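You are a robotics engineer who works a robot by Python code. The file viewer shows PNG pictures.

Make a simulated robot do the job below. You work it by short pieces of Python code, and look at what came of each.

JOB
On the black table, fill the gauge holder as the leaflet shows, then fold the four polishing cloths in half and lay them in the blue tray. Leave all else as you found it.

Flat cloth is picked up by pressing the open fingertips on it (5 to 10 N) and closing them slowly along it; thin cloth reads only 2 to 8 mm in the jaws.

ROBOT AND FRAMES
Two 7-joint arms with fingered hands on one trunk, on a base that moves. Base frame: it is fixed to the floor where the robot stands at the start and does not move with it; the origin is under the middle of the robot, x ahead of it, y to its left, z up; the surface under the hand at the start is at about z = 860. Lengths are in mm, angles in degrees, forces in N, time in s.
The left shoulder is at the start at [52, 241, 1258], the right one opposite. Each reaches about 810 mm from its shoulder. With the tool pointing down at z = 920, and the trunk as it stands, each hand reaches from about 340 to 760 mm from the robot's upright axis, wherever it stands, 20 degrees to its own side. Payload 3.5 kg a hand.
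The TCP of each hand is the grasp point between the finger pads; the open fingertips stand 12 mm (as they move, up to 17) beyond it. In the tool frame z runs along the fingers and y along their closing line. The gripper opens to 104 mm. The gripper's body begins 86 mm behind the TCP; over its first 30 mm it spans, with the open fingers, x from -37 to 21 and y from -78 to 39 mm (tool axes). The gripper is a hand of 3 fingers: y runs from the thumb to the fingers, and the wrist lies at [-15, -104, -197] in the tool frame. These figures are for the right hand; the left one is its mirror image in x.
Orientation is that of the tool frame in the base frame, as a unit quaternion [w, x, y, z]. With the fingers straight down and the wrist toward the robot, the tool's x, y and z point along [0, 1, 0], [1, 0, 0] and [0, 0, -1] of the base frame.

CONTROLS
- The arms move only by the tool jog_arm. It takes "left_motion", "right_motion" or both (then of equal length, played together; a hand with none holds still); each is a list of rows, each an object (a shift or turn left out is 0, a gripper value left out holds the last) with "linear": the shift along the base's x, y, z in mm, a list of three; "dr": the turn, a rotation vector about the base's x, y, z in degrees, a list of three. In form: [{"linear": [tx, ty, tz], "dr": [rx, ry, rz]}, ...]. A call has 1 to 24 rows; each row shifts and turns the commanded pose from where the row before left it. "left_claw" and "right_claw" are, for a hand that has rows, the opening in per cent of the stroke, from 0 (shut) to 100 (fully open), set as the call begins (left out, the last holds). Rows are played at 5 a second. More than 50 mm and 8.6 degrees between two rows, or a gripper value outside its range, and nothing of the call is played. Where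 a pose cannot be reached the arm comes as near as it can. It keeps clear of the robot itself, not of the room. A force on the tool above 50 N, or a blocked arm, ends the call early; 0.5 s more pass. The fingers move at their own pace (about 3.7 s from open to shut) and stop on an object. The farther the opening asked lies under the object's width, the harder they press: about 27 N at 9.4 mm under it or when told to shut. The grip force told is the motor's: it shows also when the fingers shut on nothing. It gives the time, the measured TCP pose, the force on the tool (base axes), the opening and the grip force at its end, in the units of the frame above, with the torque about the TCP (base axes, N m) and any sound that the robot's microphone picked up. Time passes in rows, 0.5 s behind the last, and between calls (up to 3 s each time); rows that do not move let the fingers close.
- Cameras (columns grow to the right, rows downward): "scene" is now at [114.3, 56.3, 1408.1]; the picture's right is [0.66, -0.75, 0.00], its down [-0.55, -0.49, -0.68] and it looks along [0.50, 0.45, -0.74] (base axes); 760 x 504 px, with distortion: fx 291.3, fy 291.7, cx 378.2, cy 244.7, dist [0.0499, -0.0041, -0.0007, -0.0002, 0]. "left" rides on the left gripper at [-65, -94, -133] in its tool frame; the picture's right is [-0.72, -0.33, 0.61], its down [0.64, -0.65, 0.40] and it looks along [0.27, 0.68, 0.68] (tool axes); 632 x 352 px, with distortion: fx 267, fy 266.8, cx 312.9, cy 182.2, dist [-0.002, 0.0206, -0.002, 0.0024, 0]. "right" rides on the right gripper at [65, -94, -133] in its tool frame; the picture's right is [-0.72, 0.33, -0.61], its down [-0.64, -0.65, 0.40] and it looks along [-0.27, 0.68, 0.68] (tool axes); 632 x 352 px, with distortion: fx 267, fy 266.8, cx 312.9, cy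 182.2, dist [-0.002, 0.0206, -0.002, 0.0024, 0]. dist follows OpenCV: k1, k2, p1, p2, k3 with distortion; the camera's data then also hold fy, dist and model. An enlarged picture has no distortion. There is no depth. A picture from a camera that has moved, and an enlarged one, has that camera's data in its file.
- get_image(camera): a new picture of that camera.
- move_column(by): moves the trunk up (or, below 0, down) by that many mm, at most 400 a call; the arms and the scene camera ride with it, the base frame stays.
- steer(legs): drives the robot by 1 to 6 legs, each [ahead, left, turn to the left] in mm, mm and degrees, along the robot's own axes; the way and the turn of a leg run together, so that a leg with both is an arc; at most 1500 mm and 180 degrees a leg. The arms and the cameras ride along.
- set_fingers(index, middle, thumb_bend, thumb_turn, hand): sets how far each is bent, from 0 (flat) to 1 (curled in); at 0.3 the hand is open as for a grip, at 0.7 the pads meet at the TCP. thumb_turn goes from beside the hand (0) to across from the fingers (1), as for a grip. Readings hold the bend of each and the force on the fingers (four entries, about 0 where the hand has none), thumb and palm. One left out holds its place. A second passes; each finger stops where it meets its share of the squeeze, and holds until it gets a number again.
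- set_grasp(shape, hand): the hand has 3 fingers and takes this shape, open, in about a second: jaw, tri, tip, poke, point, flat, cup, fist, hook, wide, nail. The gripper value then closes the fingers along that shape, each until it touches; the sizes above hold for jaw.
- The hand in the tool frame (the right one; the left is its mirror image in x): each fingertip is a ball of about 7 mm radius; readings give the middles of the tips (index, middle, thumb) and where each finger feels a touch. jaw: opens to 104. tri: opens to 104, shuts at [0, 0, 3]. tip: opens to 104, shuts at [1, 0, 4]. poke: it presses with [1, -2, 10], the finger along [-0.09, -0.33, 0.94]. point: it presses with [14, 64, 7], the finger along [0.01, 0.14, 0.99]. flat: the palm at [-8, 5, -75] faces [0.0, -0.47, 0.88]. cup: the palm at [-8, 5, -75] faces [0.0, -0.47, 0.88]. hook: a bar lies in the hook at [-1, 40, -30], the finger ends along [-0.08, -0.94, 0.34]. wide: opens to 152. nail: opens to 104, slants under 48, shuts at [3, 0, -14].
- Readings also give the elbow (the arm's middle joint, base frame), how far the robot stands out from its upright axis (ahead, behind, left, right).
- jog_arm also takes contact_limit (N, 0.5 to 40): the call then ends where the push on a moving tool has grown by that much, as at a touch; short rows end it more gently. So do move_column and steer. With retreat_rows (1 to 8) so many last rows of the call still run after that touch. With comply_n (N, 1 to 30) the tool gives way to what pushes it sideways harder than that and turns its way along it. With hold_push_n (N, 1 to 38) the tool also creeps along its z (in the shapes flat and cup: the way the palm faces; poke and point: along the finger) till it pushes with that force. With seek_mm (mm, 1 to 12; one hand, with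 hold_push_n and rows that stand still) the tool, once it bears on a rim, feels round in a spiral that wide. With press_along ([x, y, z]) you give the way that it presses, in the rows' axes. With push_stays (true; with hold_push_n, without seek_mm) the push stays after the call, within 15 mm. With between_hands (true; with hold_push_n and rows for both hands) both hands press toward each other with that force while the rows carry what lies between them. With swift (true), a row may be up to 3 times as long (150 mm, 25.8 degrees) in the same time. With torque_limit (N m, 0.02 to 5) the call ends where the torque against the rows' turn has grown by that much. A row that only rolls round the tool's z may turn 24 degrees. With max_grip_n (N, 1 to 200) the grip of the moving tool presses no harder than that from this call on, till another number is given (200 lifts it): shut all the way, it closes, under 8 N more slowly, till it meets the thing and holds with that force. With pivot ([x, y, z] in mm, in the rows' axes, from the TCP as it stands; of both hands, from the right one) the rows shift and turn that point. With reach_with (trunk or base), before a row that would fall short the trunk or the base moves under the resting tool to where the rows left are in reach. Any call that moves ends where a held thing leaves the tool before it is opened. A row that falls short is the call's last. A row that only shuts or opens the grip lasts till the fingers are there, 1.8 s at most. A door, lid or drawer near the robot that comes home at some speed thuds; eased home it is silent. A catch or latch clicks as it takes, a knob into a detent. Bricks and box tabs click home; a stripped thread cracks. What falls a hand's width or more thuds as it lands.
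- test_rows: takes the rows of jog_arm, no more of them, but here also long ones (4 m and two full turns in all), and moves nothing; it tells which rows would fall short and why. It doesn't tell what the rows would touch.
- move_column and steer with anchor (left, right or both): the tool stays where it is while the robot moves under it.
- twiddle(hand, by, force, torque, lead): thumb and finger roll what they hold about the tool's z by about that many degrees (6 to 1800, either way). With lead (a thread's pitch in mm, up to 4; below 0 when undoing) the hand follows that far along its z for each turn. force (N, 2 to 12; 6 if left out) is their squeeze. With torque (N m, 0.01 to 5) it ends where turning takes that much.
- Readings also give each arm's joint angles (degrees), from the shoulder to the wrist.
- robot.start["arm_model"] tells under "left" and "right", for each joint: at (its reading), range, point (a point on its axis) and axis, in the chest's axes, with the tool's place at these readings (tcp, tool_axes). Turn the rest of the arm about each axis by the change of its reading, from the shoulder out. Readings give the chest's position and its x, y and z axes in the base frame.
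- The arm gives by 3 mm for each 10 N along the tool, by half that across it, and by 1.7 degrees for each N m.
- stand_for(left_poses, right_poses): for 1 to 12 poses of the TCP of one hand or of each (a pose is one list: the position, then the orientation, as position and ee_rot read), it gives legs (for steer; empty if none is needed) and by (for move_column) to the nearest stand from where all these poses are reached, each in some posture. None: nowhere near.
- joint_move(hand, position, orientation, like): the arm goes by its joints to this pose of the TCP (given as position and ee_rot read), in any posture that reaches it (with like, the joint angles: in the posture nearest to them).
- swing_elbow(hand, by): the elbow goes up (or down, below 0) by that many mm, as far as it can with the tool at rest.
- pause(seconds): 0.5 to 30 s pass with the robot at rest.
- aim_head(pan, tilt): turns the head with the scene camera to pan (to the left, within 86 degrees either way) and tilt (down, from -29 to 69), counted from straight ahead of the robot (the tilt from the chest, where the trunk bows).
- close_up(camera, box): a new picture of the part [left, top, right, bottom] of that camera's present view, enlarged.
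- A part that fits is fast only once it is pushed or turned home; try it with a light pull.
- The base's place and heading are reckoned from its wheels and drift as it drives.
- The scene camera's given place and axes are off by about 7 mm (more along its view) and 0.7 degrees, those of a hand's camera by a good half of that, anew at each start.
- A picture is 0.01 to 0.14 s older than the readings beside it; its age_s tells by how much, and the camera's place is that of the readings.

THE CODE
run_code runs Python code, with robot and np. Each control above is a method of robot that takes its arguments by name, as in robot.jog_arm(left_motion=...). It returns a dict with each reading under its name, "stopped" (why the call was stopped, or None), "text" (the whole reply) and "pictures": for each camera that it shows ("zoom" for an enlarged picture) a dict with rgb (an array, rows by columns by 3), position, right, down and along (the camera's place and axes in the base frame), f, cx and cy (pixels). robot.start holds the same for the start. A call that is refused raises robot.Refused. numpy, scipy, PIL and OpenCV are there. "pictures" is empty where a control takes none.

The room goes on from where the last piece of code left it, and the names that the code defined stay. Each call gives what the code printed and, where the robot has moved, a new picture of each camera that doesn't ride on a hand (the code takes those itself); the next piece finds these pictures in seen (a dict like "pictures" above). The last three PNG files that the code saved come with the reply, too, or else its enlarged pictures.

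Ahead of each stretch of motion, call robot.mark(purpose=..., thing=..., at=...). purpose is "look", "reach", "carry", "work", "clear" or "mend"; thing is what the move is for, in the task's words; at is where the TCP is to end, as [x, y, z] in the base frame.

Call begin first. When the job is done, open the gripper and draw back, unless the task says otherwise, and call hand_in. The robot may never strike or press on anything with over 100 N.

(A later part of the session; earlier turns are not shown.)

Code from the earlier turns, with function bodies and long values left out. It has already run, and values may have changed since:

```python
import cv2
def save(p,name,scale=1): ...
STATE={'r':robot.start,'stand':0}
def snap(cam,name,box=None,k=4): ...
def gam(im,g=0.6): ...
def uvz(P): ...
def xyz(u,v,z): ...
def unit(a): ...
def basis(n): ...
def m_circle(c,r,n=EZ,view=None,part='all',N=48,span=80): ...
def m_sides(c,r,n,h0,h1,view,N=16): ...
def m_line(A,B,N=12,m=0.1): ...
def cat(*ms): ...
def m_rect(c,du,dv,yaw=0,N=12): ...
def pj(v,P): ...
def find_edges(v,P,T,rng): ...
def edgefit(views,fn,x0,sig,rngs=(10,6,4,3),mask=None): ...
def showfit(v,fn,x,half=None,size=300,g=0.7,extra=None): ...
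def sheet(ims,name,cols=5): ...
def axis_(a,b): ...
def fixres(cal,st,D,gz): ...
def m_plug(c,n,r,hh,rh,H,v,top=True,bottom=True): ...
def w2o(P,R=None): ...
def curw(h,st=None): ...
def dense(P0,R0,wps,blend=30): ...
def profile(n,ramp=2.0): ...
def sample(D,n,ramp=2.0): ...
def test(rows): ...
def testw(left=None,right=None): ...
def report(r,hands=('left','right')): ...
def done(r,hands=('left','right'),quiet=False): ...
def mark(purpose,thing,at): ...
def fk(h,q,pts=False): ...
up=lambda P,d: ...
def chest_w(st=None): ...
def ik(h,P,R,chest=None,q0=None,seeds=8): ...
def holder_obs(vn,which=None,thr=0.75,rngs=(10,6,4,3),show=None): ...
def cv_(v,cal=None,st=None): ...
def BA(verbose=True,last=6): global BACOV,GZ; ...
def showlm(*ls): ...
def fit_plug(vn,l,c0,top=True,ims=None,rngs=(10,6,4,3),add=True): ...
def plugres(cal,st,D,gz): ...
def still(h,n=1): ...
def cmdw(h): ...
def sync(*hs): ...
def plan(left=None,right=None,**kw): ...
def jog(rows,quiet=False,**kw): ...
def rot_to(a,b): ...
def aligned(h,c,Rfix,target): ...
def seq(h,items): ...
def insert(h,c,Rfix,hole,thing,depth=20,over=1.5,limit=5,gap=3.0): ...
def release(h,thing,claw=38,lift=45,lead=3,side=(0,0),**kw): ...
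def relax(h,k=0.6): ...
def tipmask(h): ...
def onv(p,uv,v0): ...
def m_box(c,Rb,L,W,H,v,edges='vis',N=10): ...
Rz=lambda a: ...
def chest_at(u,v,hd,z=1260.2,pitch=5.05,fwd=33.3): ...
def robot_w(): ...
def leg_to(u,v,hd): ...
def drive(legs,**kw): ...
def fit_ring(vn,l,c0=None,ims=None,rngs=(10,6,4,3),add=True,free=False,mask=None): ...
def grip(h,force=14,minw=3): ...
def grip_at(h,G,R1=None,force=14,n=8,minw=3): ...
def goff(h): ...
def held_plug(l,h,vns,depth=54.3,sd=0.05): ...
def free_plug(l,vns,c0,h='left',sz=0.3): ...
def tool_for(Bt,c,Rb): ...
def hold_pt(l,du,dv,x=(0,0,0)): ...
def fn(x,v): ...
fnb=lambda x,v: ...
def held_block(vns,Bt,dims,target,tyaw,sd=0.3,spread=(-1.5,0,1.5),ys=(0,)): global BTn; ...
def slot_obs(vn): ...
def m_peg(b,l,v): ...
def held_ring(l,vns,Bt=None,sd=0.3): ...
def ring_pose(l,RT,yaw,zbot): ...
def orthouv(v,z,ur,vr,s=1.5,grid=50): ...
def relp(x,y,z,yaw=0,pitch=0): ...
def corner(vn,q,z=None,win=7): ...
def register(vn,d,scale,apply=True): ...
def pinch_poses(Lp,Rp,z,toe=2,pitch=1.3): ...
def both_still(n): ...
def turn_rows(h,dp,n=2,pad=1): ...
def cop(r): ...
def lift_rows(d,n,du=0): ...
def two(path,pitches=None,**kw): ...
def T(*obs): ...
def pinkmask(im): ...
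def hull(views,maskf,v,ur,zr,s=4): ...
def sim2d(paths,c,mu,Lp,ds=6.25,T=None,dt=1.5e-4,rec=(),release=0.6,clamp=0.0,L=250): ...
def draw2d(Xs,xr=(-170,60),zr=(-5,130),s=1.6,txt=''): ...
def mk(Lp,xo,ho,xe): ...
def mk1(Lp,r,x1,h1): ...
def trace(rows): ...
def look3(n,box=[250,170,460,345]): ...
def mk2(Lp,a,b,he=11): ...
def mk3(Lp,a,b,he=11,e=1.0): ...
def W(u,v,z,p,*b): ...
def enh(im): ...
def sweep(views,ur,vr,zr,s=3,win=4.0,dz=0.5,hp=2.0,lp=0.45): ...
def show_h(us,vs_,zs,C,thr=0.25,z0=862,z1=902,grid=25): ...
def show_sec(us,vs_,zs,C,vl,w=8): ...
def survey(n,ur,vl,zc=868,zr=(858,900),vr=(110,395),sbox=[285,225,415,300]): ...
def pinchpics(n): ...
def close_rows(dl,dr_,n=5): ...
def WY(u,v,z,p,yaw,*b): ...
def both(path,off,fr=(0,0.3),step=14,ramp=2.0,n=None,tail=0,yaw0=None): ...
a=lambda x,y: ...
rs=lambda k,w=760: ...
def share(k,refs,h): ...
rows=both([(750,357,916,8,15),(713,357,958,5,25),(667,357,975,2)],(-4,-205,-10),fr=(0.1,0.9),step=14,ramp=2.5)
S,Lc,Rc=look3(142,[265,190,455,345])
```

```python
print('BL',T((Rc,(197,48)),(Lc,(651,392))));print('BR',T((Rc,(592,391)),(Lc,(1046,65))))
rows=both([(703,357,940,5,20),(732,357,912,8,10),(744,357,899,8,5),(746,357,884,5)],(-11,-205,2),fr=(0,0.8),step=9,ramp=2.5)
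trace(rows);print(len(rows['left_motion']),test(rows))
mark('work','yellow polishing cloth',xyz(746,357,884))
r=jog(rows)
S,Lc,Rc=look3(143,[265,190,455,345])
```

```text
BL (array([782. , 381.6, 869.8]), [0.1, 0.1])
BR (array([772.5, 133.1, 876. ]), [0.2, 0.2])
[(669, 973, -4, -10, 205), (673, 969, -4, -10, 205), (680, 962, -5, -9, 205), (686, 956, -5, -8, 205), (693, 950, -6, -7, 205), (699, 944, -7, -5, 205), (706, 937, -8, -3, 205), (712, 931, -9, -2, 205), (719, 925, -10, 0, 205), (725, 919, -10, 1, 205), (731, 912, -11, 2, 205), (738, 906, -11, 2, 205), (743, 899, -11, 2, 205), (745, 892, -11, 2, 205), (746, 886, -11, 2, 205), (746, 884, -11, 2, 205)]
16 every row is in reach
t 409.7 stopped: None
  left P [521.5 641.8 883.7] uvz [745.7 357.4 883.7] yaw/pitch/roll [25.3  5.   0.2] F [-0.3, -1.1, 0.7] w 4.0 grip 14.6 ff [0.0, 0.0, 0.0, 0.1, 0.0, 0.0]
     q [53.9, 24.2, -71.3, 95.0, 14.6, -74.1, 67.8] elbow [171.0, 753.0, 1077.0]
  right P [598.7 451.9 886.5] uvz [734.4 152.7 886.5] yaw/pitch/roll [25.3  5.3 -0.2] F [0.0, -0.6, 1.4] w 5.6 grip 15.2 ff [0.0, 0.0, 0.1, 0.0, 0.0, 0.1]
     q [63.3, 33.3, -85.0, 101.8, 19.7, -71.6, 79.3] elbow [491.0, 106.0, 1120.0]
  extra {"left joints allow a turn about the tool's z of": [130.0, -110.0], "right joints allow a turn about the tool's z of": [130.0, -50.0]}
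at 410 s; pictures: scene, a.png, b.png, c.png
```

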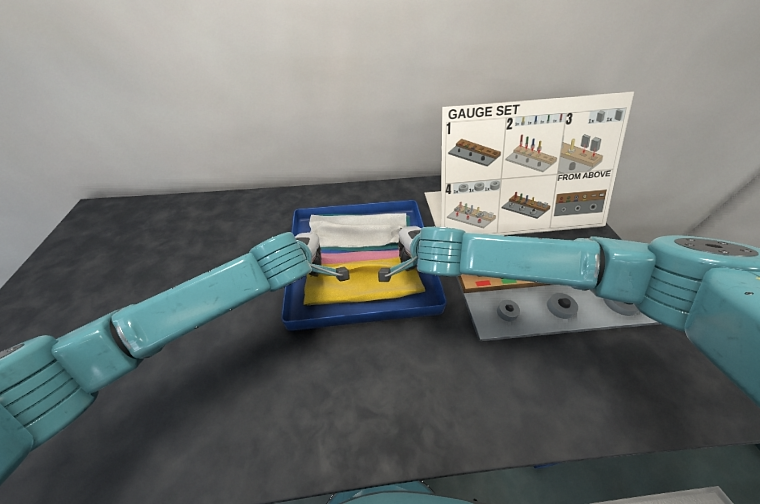

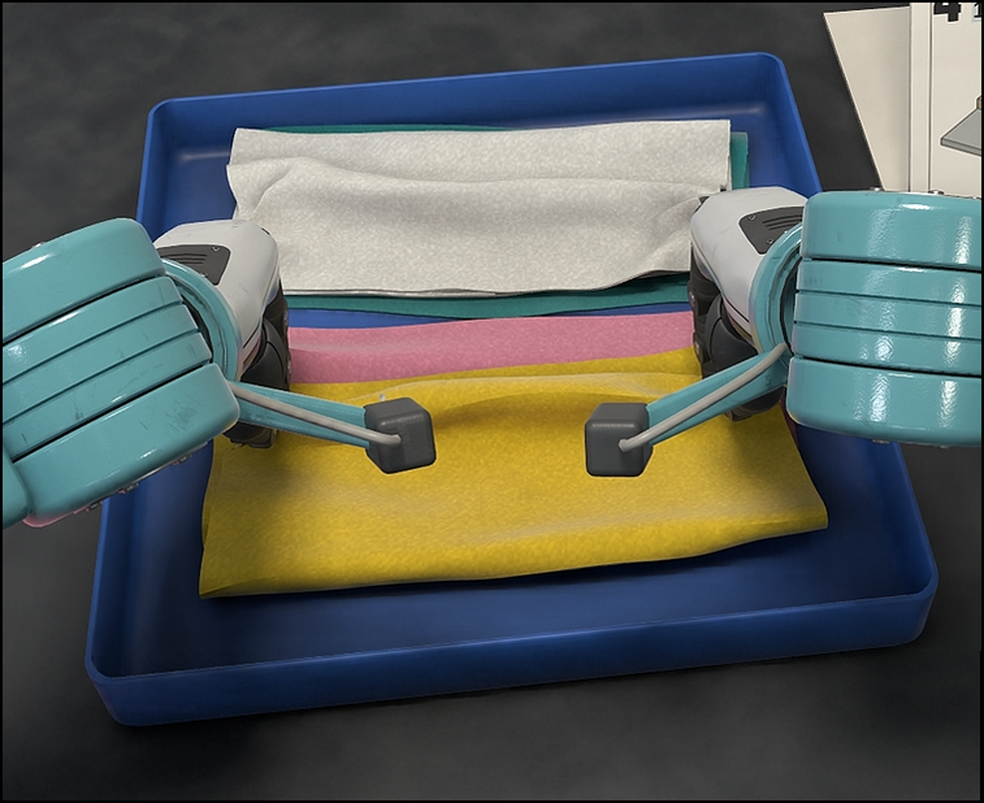

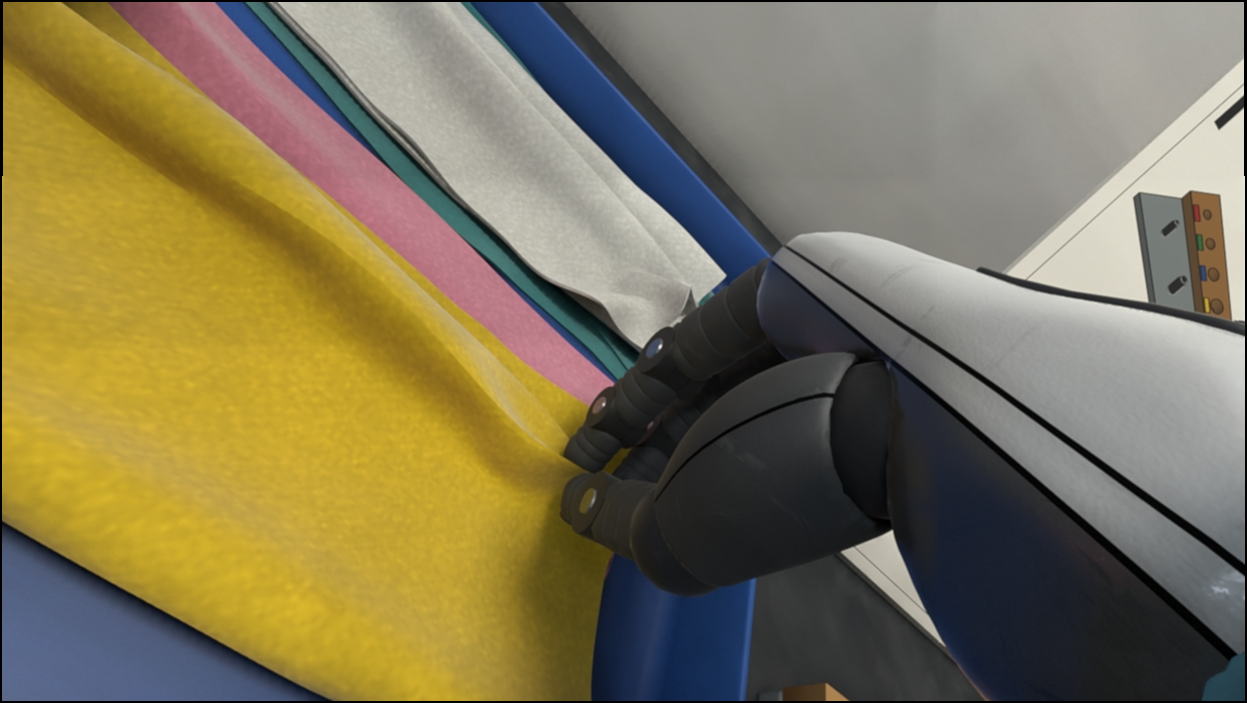

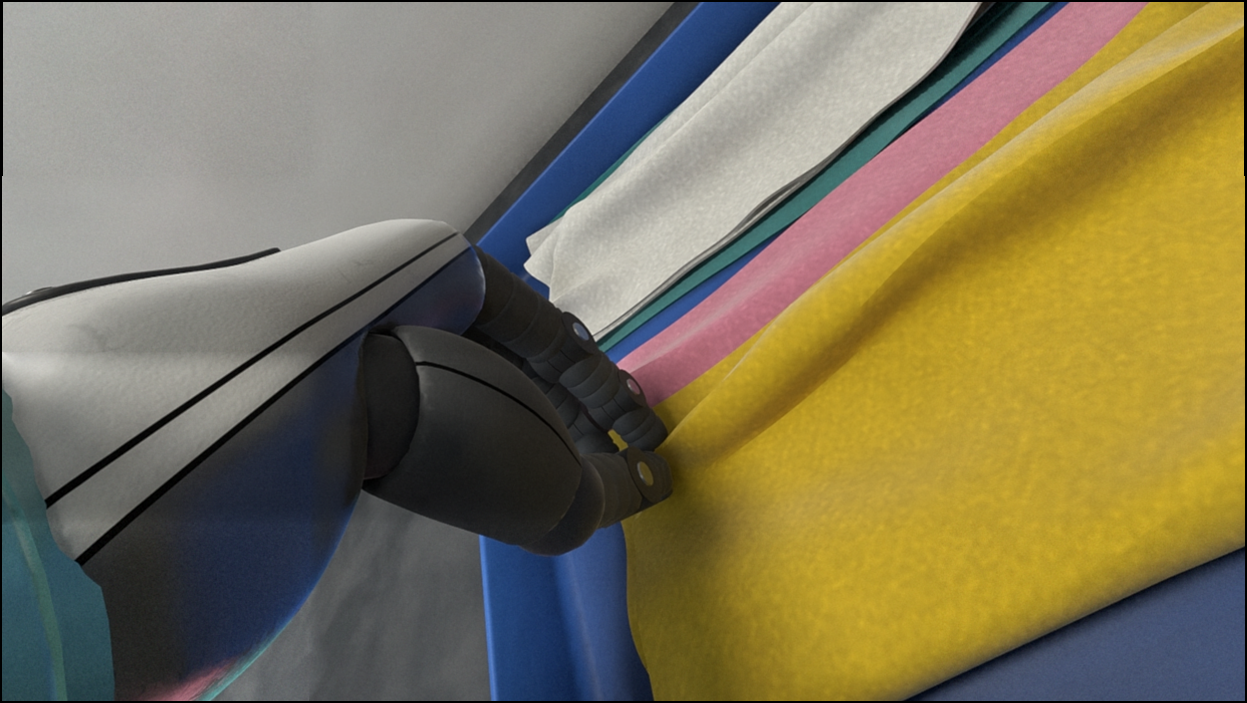

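```python
survey(144,(645,805),[335,310,285,260,235,210,190,175],zc=870,zr=(858,910),sbox=[290,235,440,320])
```

```text
at 410 s; pictures: b.png, a.png
```

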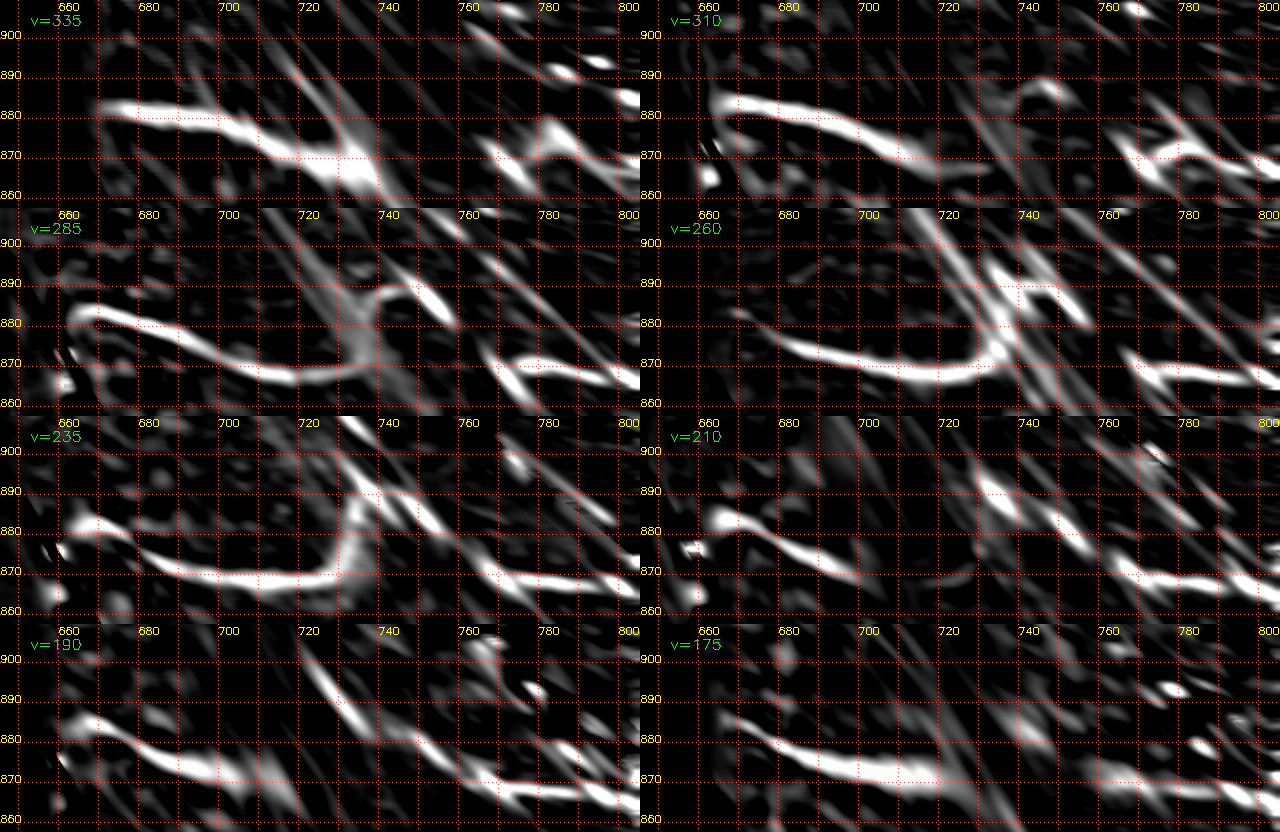

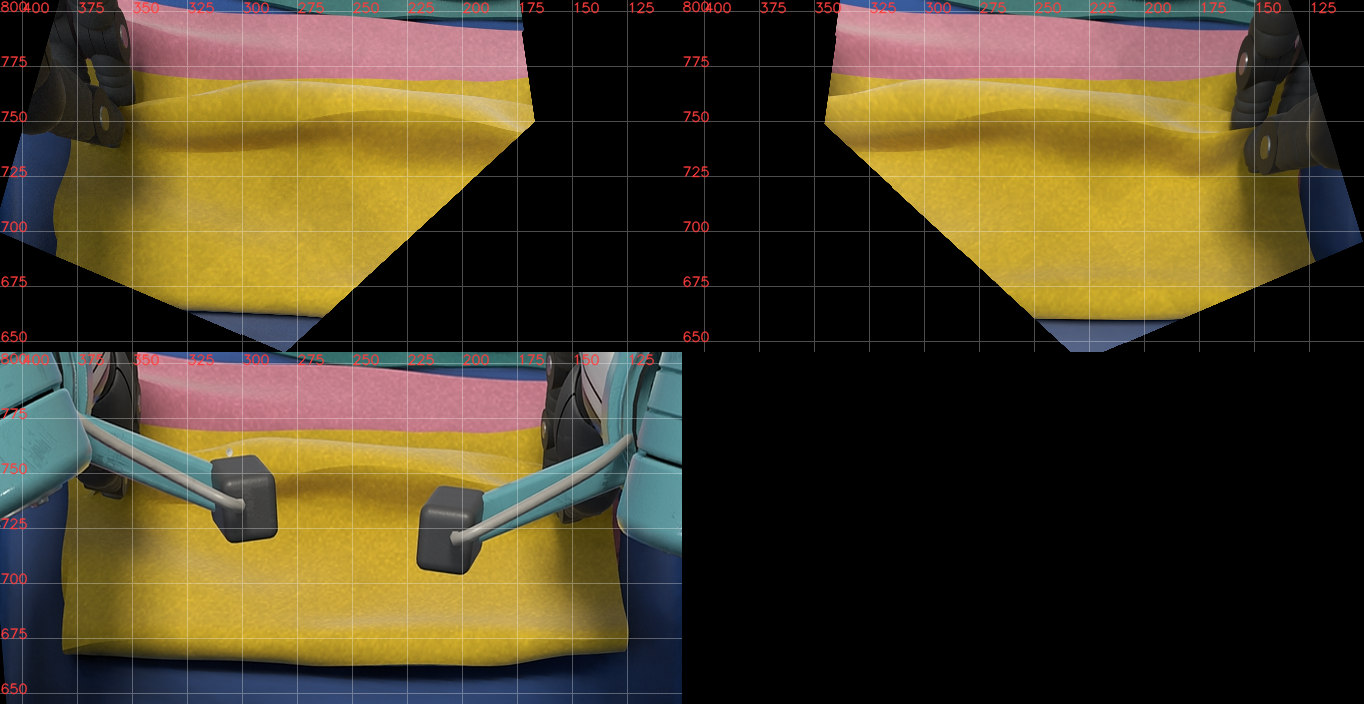

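```python
mark('work','yellow polishing cloth',xyz(753,357,883))
rows=both([(753,357,883,3)],(-13,-205,2),fr=(0,1),n=2,ramp=1)
r=jog(rows,quiet=True)
pl,pr=uvz(cmdw('left')[0]),uvz(cmdw('right')[0]);print(pl,pr)
rows=plan([W(pl[0]+3,pl[1],pl[2]+25,2,10),W(pl[0]-4,pl[1]+2,955,1)],[W(pr[0]+3,pr[1],pr[2]+25,2,10),W(pr[0]-2,pr[1]-3,955,1)],step=12,ramp=2,lead=4)
mark('clear','yellow polishing cloth',xyz(pl[0]-4,pl[1]+2,955))
r=jog(rows,left_claw=22,right_claw=22)
S,Lc,Rc=look3(145,[265,190,455,345])
```

```text
[753. 357. 883.] [740. 152. 885.]
t 414.0 stopped: None
  left P [523.5 644.9 955.1] uvz [748.9 359.3 955.1] yaw/pitch/roll [25.3  1.2  0.2] F [0.1, -0.8, 0.0] w 21.4 grip 0.2 ff [0.1, 0.0, 0.0, 0.1, 0.1, 0.1]
     q [61.6, 24.5, -67.0, 99.1, 26.6, -84.0, 63.0] elbow [190.0, 765.0, 1110.0]
  right P [602.8 450.6 954.9] uvz [737.6 149.8 954.9] yaw/pitch/roll [25.4  1.1  0.2] F [-0.4, 0.0, -0.8] w 22.3 grip 0.0 ff [0.1, 0.0, 0.1, 0.0, 0.0, 0.1]
     q [71.1, 34.7, -80.4, 105.7, 33.8, -78.4, 73.3] elbow [507.0, 106.0, 1155.0]
  extra {"left joints allow a turn about the tool's z of": [130.0, -110.0], "right joints allow a turn about the tool's z of": [130.0, -150.0]}
at 414 s; pictures: scene, a.png, b.png, c.png
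```

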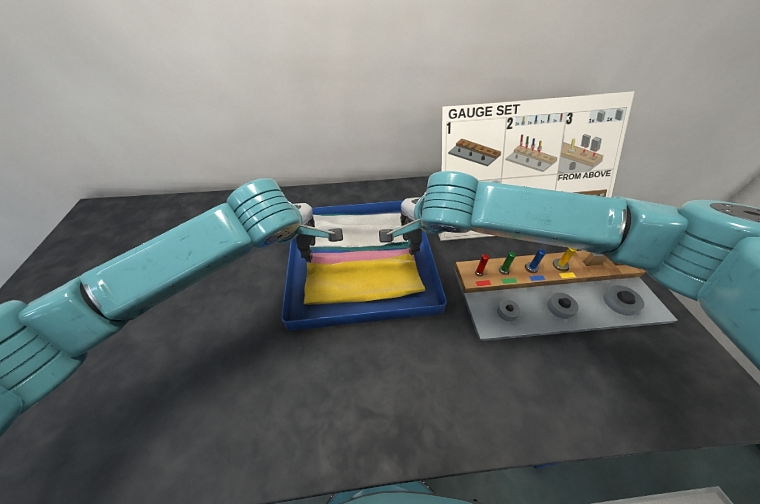

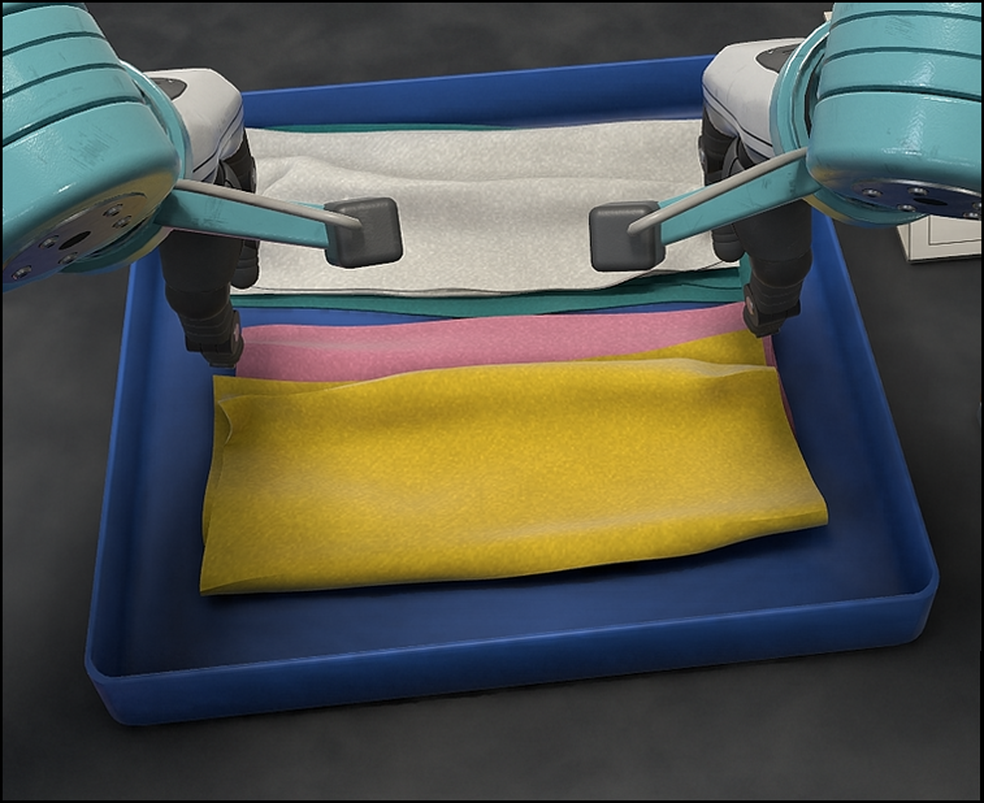

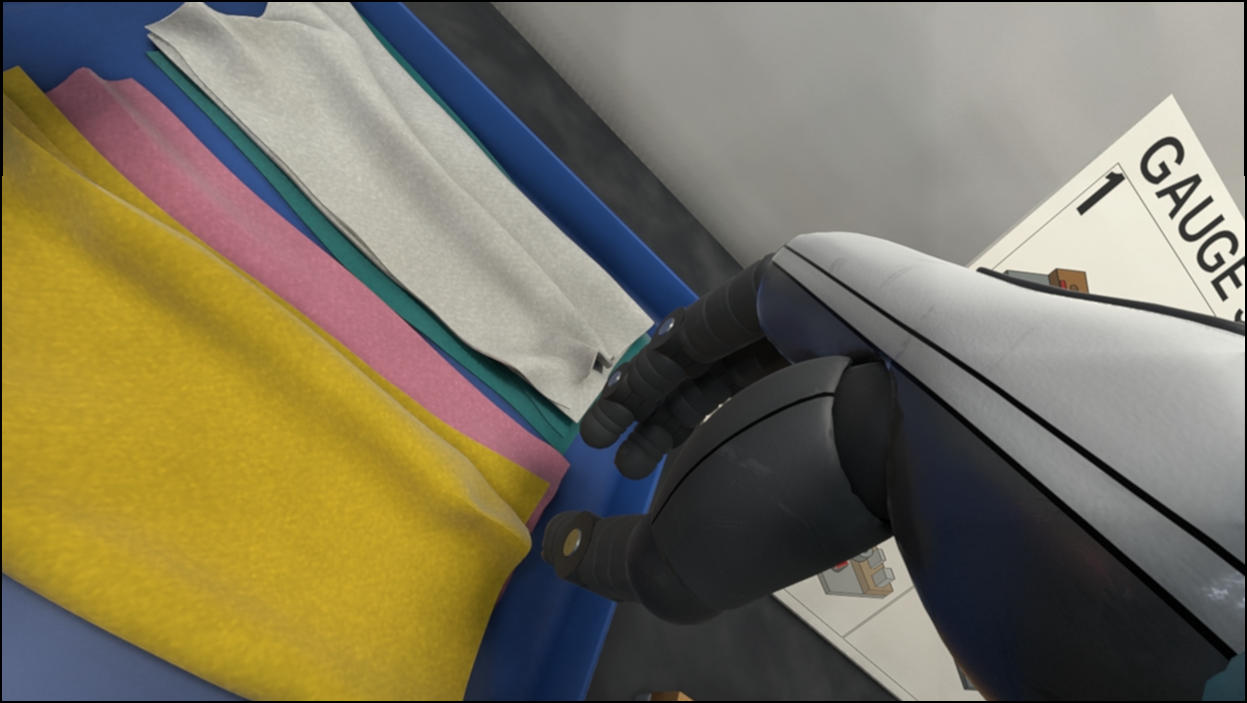

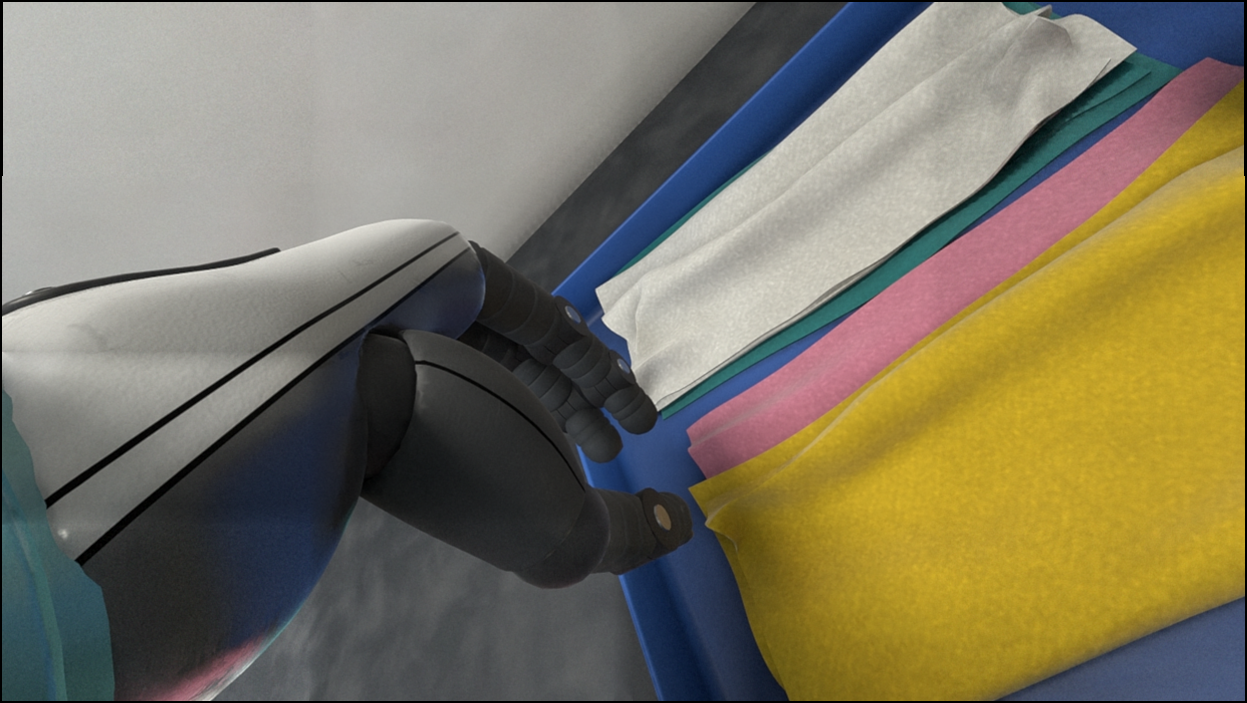

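```python
survey(146,(645,805),[365,335,300,260,225,190,160,142],zc=870,zr=(858,910),sbox=[290,235,440,320])
snap('left','l147',[330,215,410,295],6);snap('right','r147',[215,215,295,295],6);snap('scene','s147a',[296,252,326,282],6);snap('scene','s147b',[395,242,425,272],6)
sheet([gam(cv_('l147')['rgb'],1.3),gam(cv_('r147')['rgb'],1.3),cv2.resize(gam(cv_('s147a')['rgb'],1.3),(480,480)),cv2.resize(gam(cv_('s147b')['rgb'],1.3),(480,480))],'c.png',2)
```

```text
at 414 s; pictures: b.png, a.png, c.png
```

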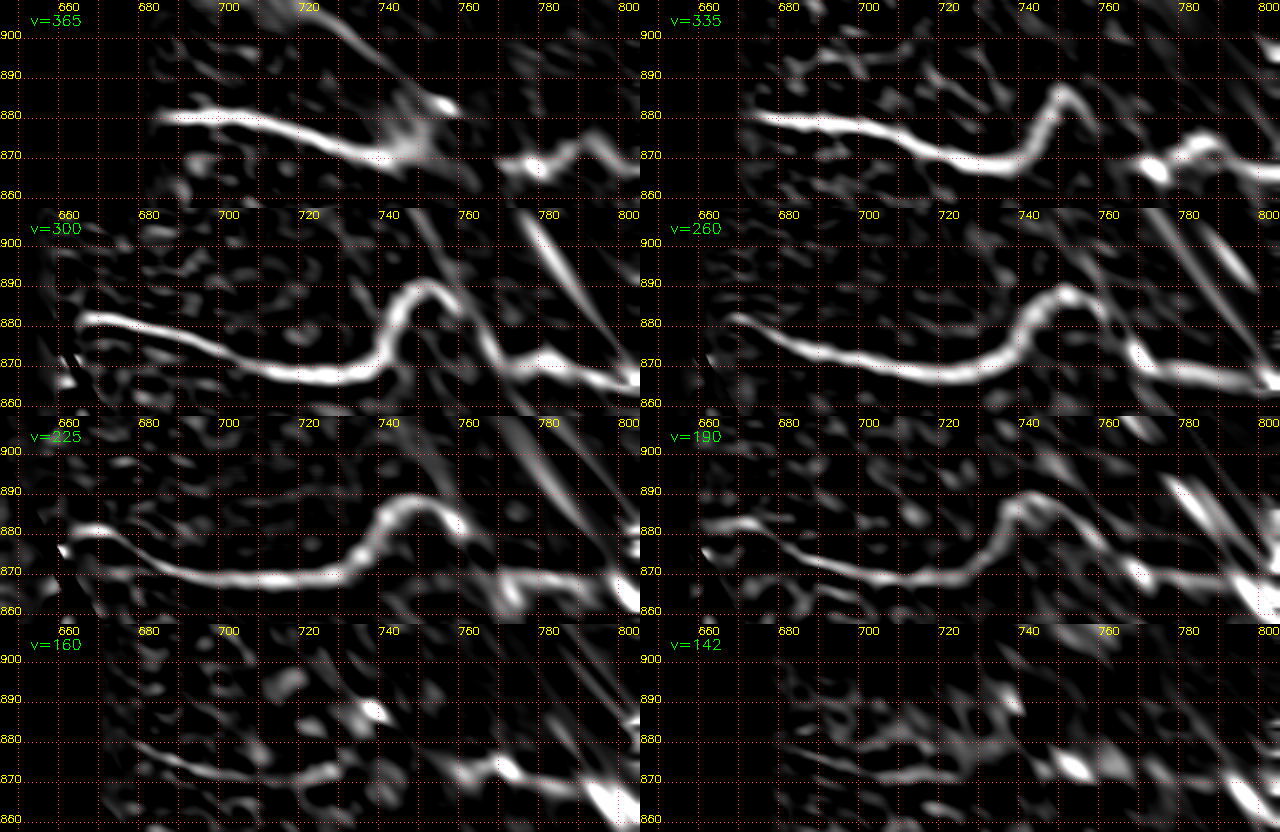

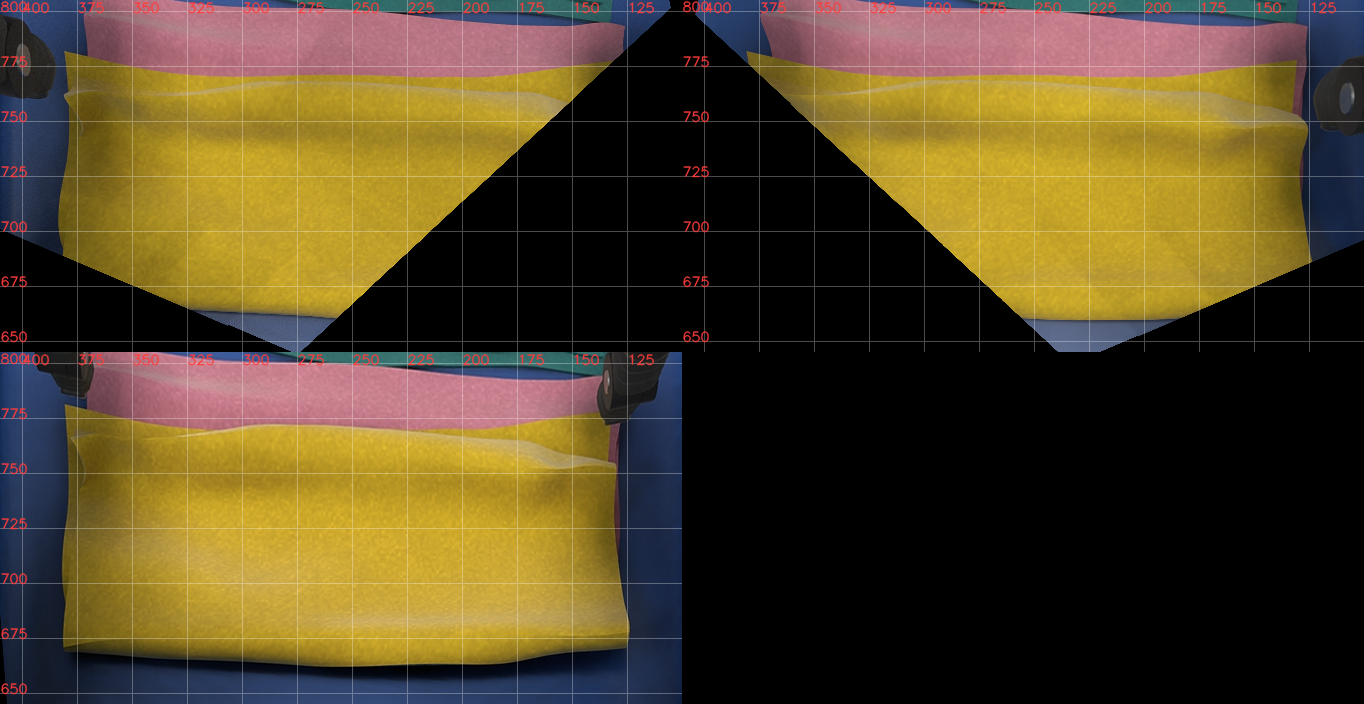

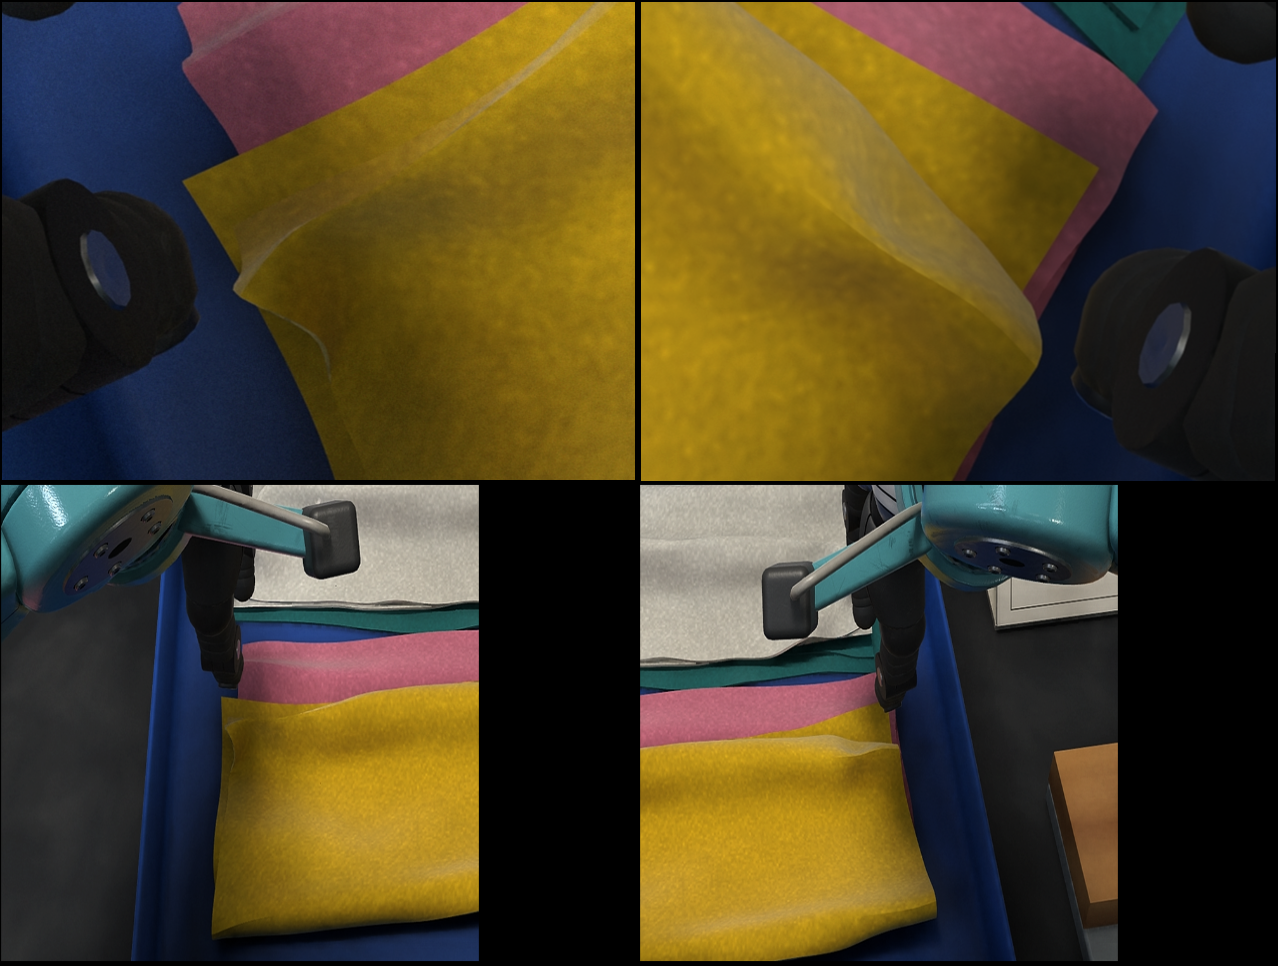

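```python
print(STATE['r']['left_fingertips'],STATE['r']['right_fingertips'])
rows=plan([W(731,357,903,-4,8),W(743,357,886.5,-4,3),W(748,357,883.5,-4)],[W(715,155,907,-4,8),W(732,155,890,-4,3),W(738,155,887.5,-4)],step=11,ramp=2.5)
trace(rows);print(len(rows['left_motion']),test(rows))
mark('work','yellow polishing cloth',xyz(748,357,883.5))
r=jog(rows)
S,Lc,Rc=look3(148,[265,190,455,345])
```

```text
[[-6.5, 17.4, 3.6], [11.1, 19.4, 3.9], [1.0, -19.7, 2.9]] [[5.8, 19.6, 3.9], [-10.3, 18.8, 3.9], [-0.3, -18.9, 2.8]]
[(748, 952, -11, 0, 210), (746, 945, -12, 0, 209), (742, 936, -13, 0, 207), (739, 926, -15, 1, 206), (736, 917, -16, 1, 204), (733, 907, -16, 1, 203), (735, 898, -13, 2, 202), (740, 890, -11, 3, 202), (745, 885, -10, 4, 202), (748, 884, -10, 4, 202)]
10 every row is in reach
t 416.3 stopped: None
  left P [523.3 642.6 882.9] uvz [747.7 357.3 882.9] yaw/pitch/roll [25.4 -3.9  0.2] F [-1.3, -0.3, 1.0] w 21.4 grip 0.0 ff [0.0, 0.0, 0.0, 0.0, 0.0, 0.0]
     q [56.7, 21.5, -68.5, 88.4, 26.0, -76.4, 60.8] elbow [188.0, 746.0, 1087.0]
  right P [599.9 455.6 887.5] uvz [737.1 155.6 887.5] yaw/pitch/roll [25.4 -3.9  0.2] F [-0.5, -0.2, -0.1] w 22.3 grip 0.0 ff [0.1, 0.0, 0.0, 0.1, 0.1, 0.1]
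     q [66.5, 30.8, -83.1, 95.5, 33.6, -71.7, 71.9] elbow [497.0, 122.0, 1131.0]
  extra {"left joints allow a turn about the tool's z of": [100.0, -90.0], "right joints allow a turn about the tool's z of": [100.0, -120.0]}
at 416 s; pictures: scene, a.png, b.png, c.png
```

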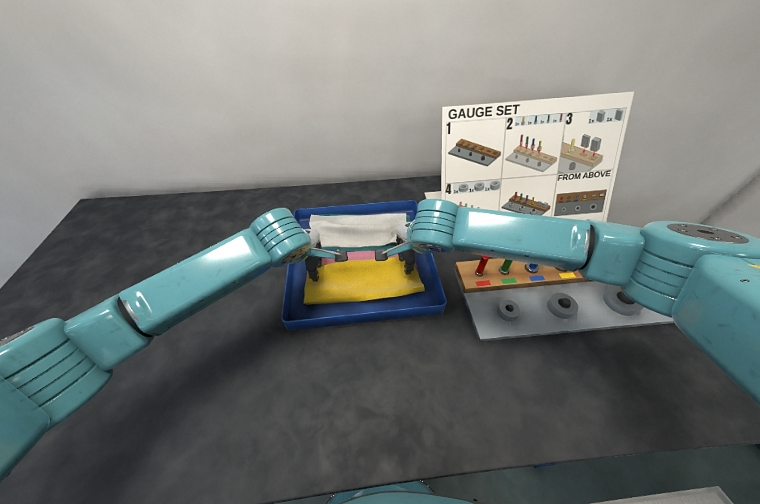

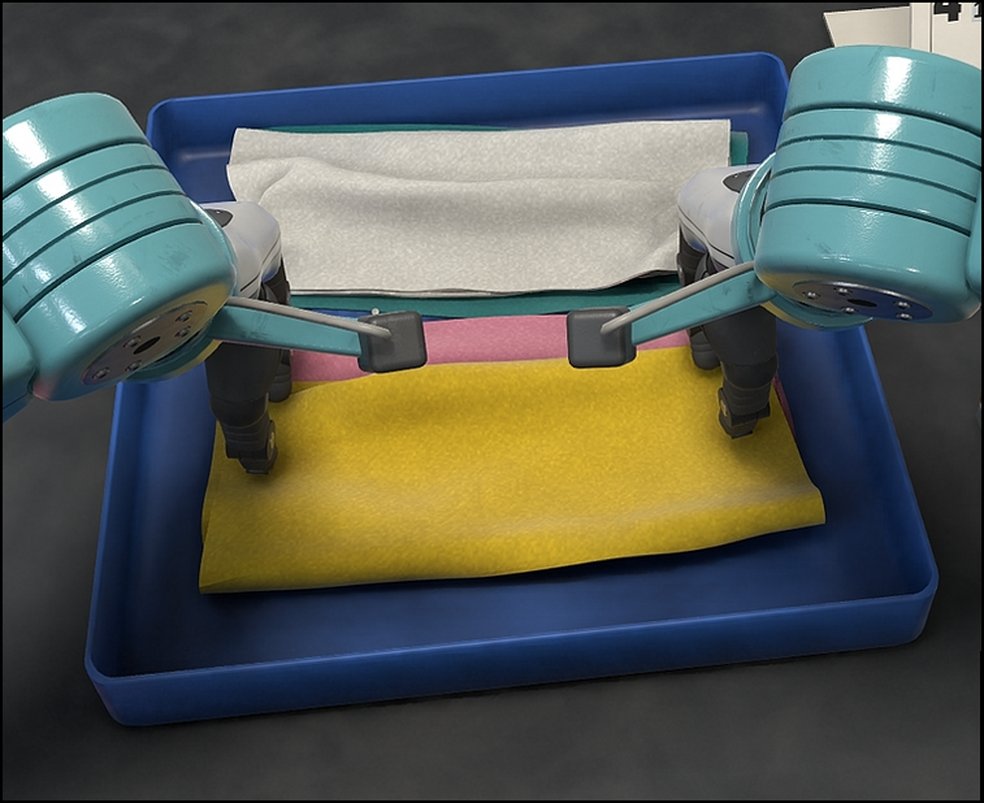

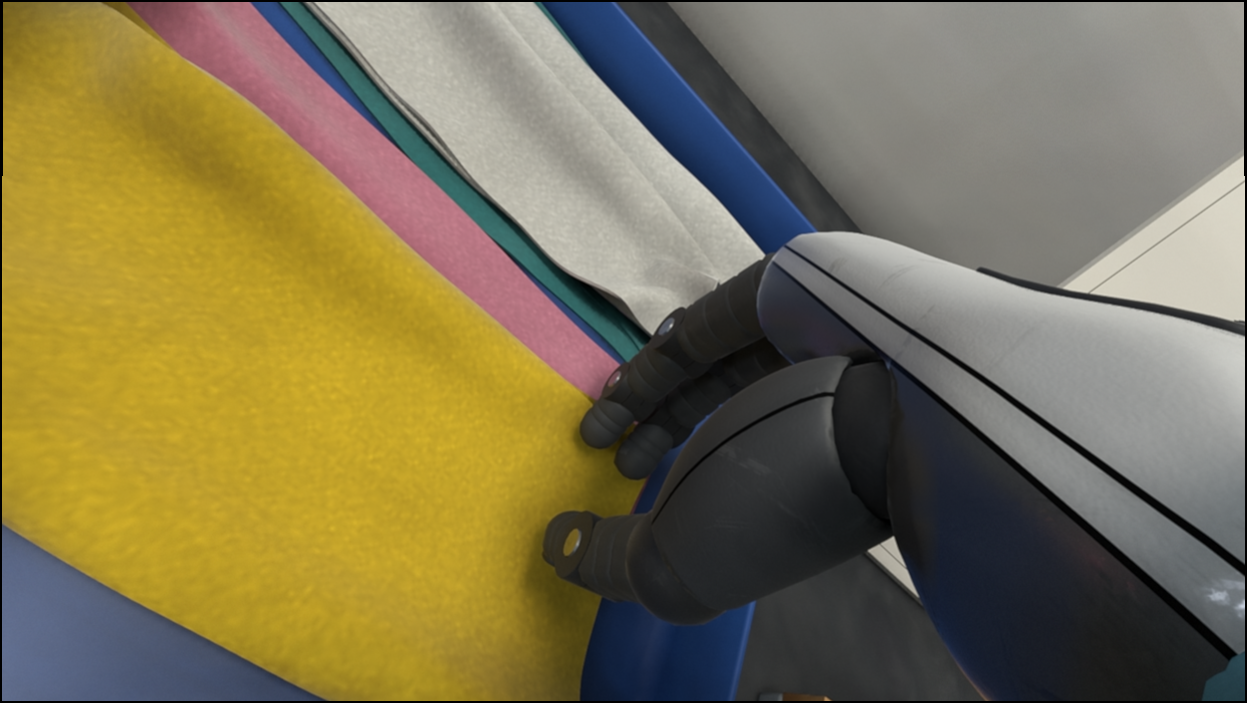

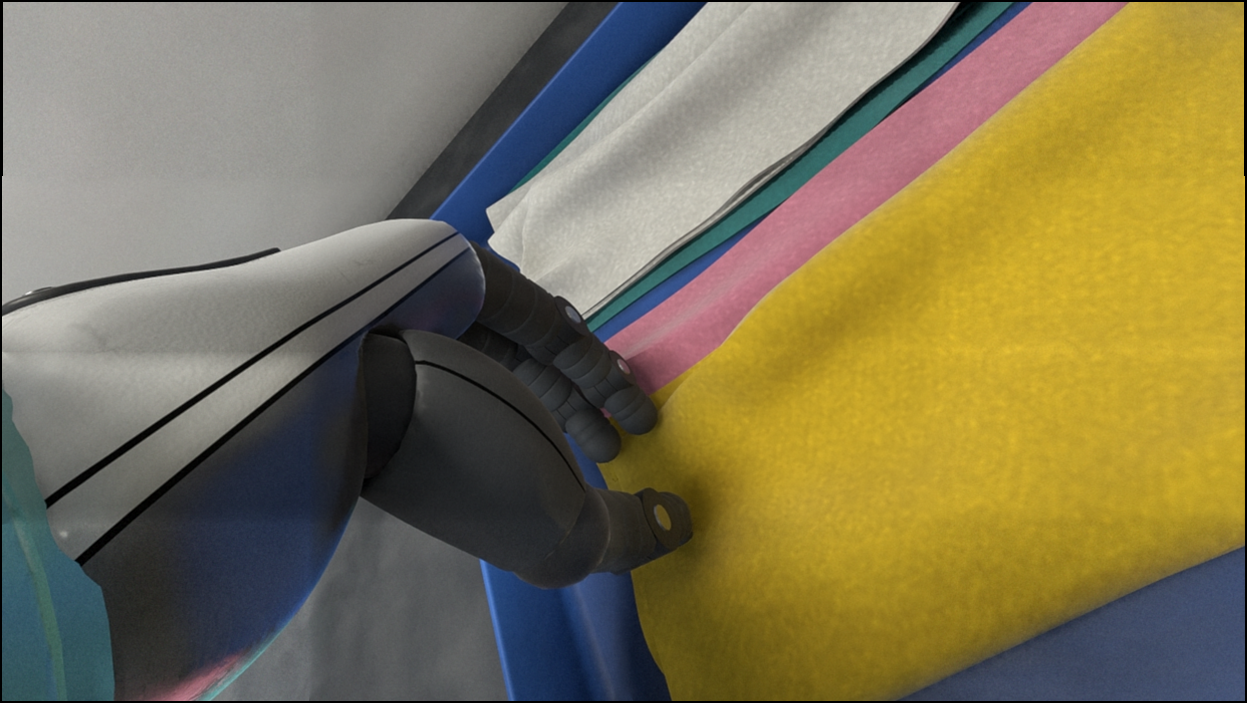

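```python
rows=plan([W(747,358,960,-1)],[W(737,153,960,-1)],step=18,ramp=2.5)
mark('clear','yellow polishing cloth',xyz(747,358,960))
r=jog(rows)
S,Lc,Rc=look3(149,[265,190,455,345])
```

```text
t 418.3 stopped: None
  left P [521.4 643.2 959.6] uvz [746.3 358.7 959.6] yaw/pitch/roll [25.4 -1.3 -0.1] F [-0.2, -0.7, -0.3] w 21.4 grip 0.1 ff [0.1, 0.0, 0.0, 0.1, 0.1, 0.0]
     q [62.3, 24.0, -65.9, 98.1, 29.7, -85.3, 61.8] elbow [194.0, 764.0, 1114.0]
  right P [600.  453.7 960.4] uvz [736.3 153.8 960.4] yaw/pitch/roll [25.4 -0.9 -0. ] F [-0.2, 0.5, -0.5] w 22.3 grip 0.0 ff [0.1, 0.1, 0.1, 0.1, 0.0, 0.0]
     q [72.7, 33.7, -80.6, 104.6, 37.0, -79.4, 72.6] elbow [509.0, 112.0, 1162.0]
  extra {"left joints allow a turn about the tool's z of": [120.0, -110.0], "right joints allow a turn about the tool's z of": [130.0, -140.0]}
at 418 s; pictures: scene, a.png, b.png, c.png
```

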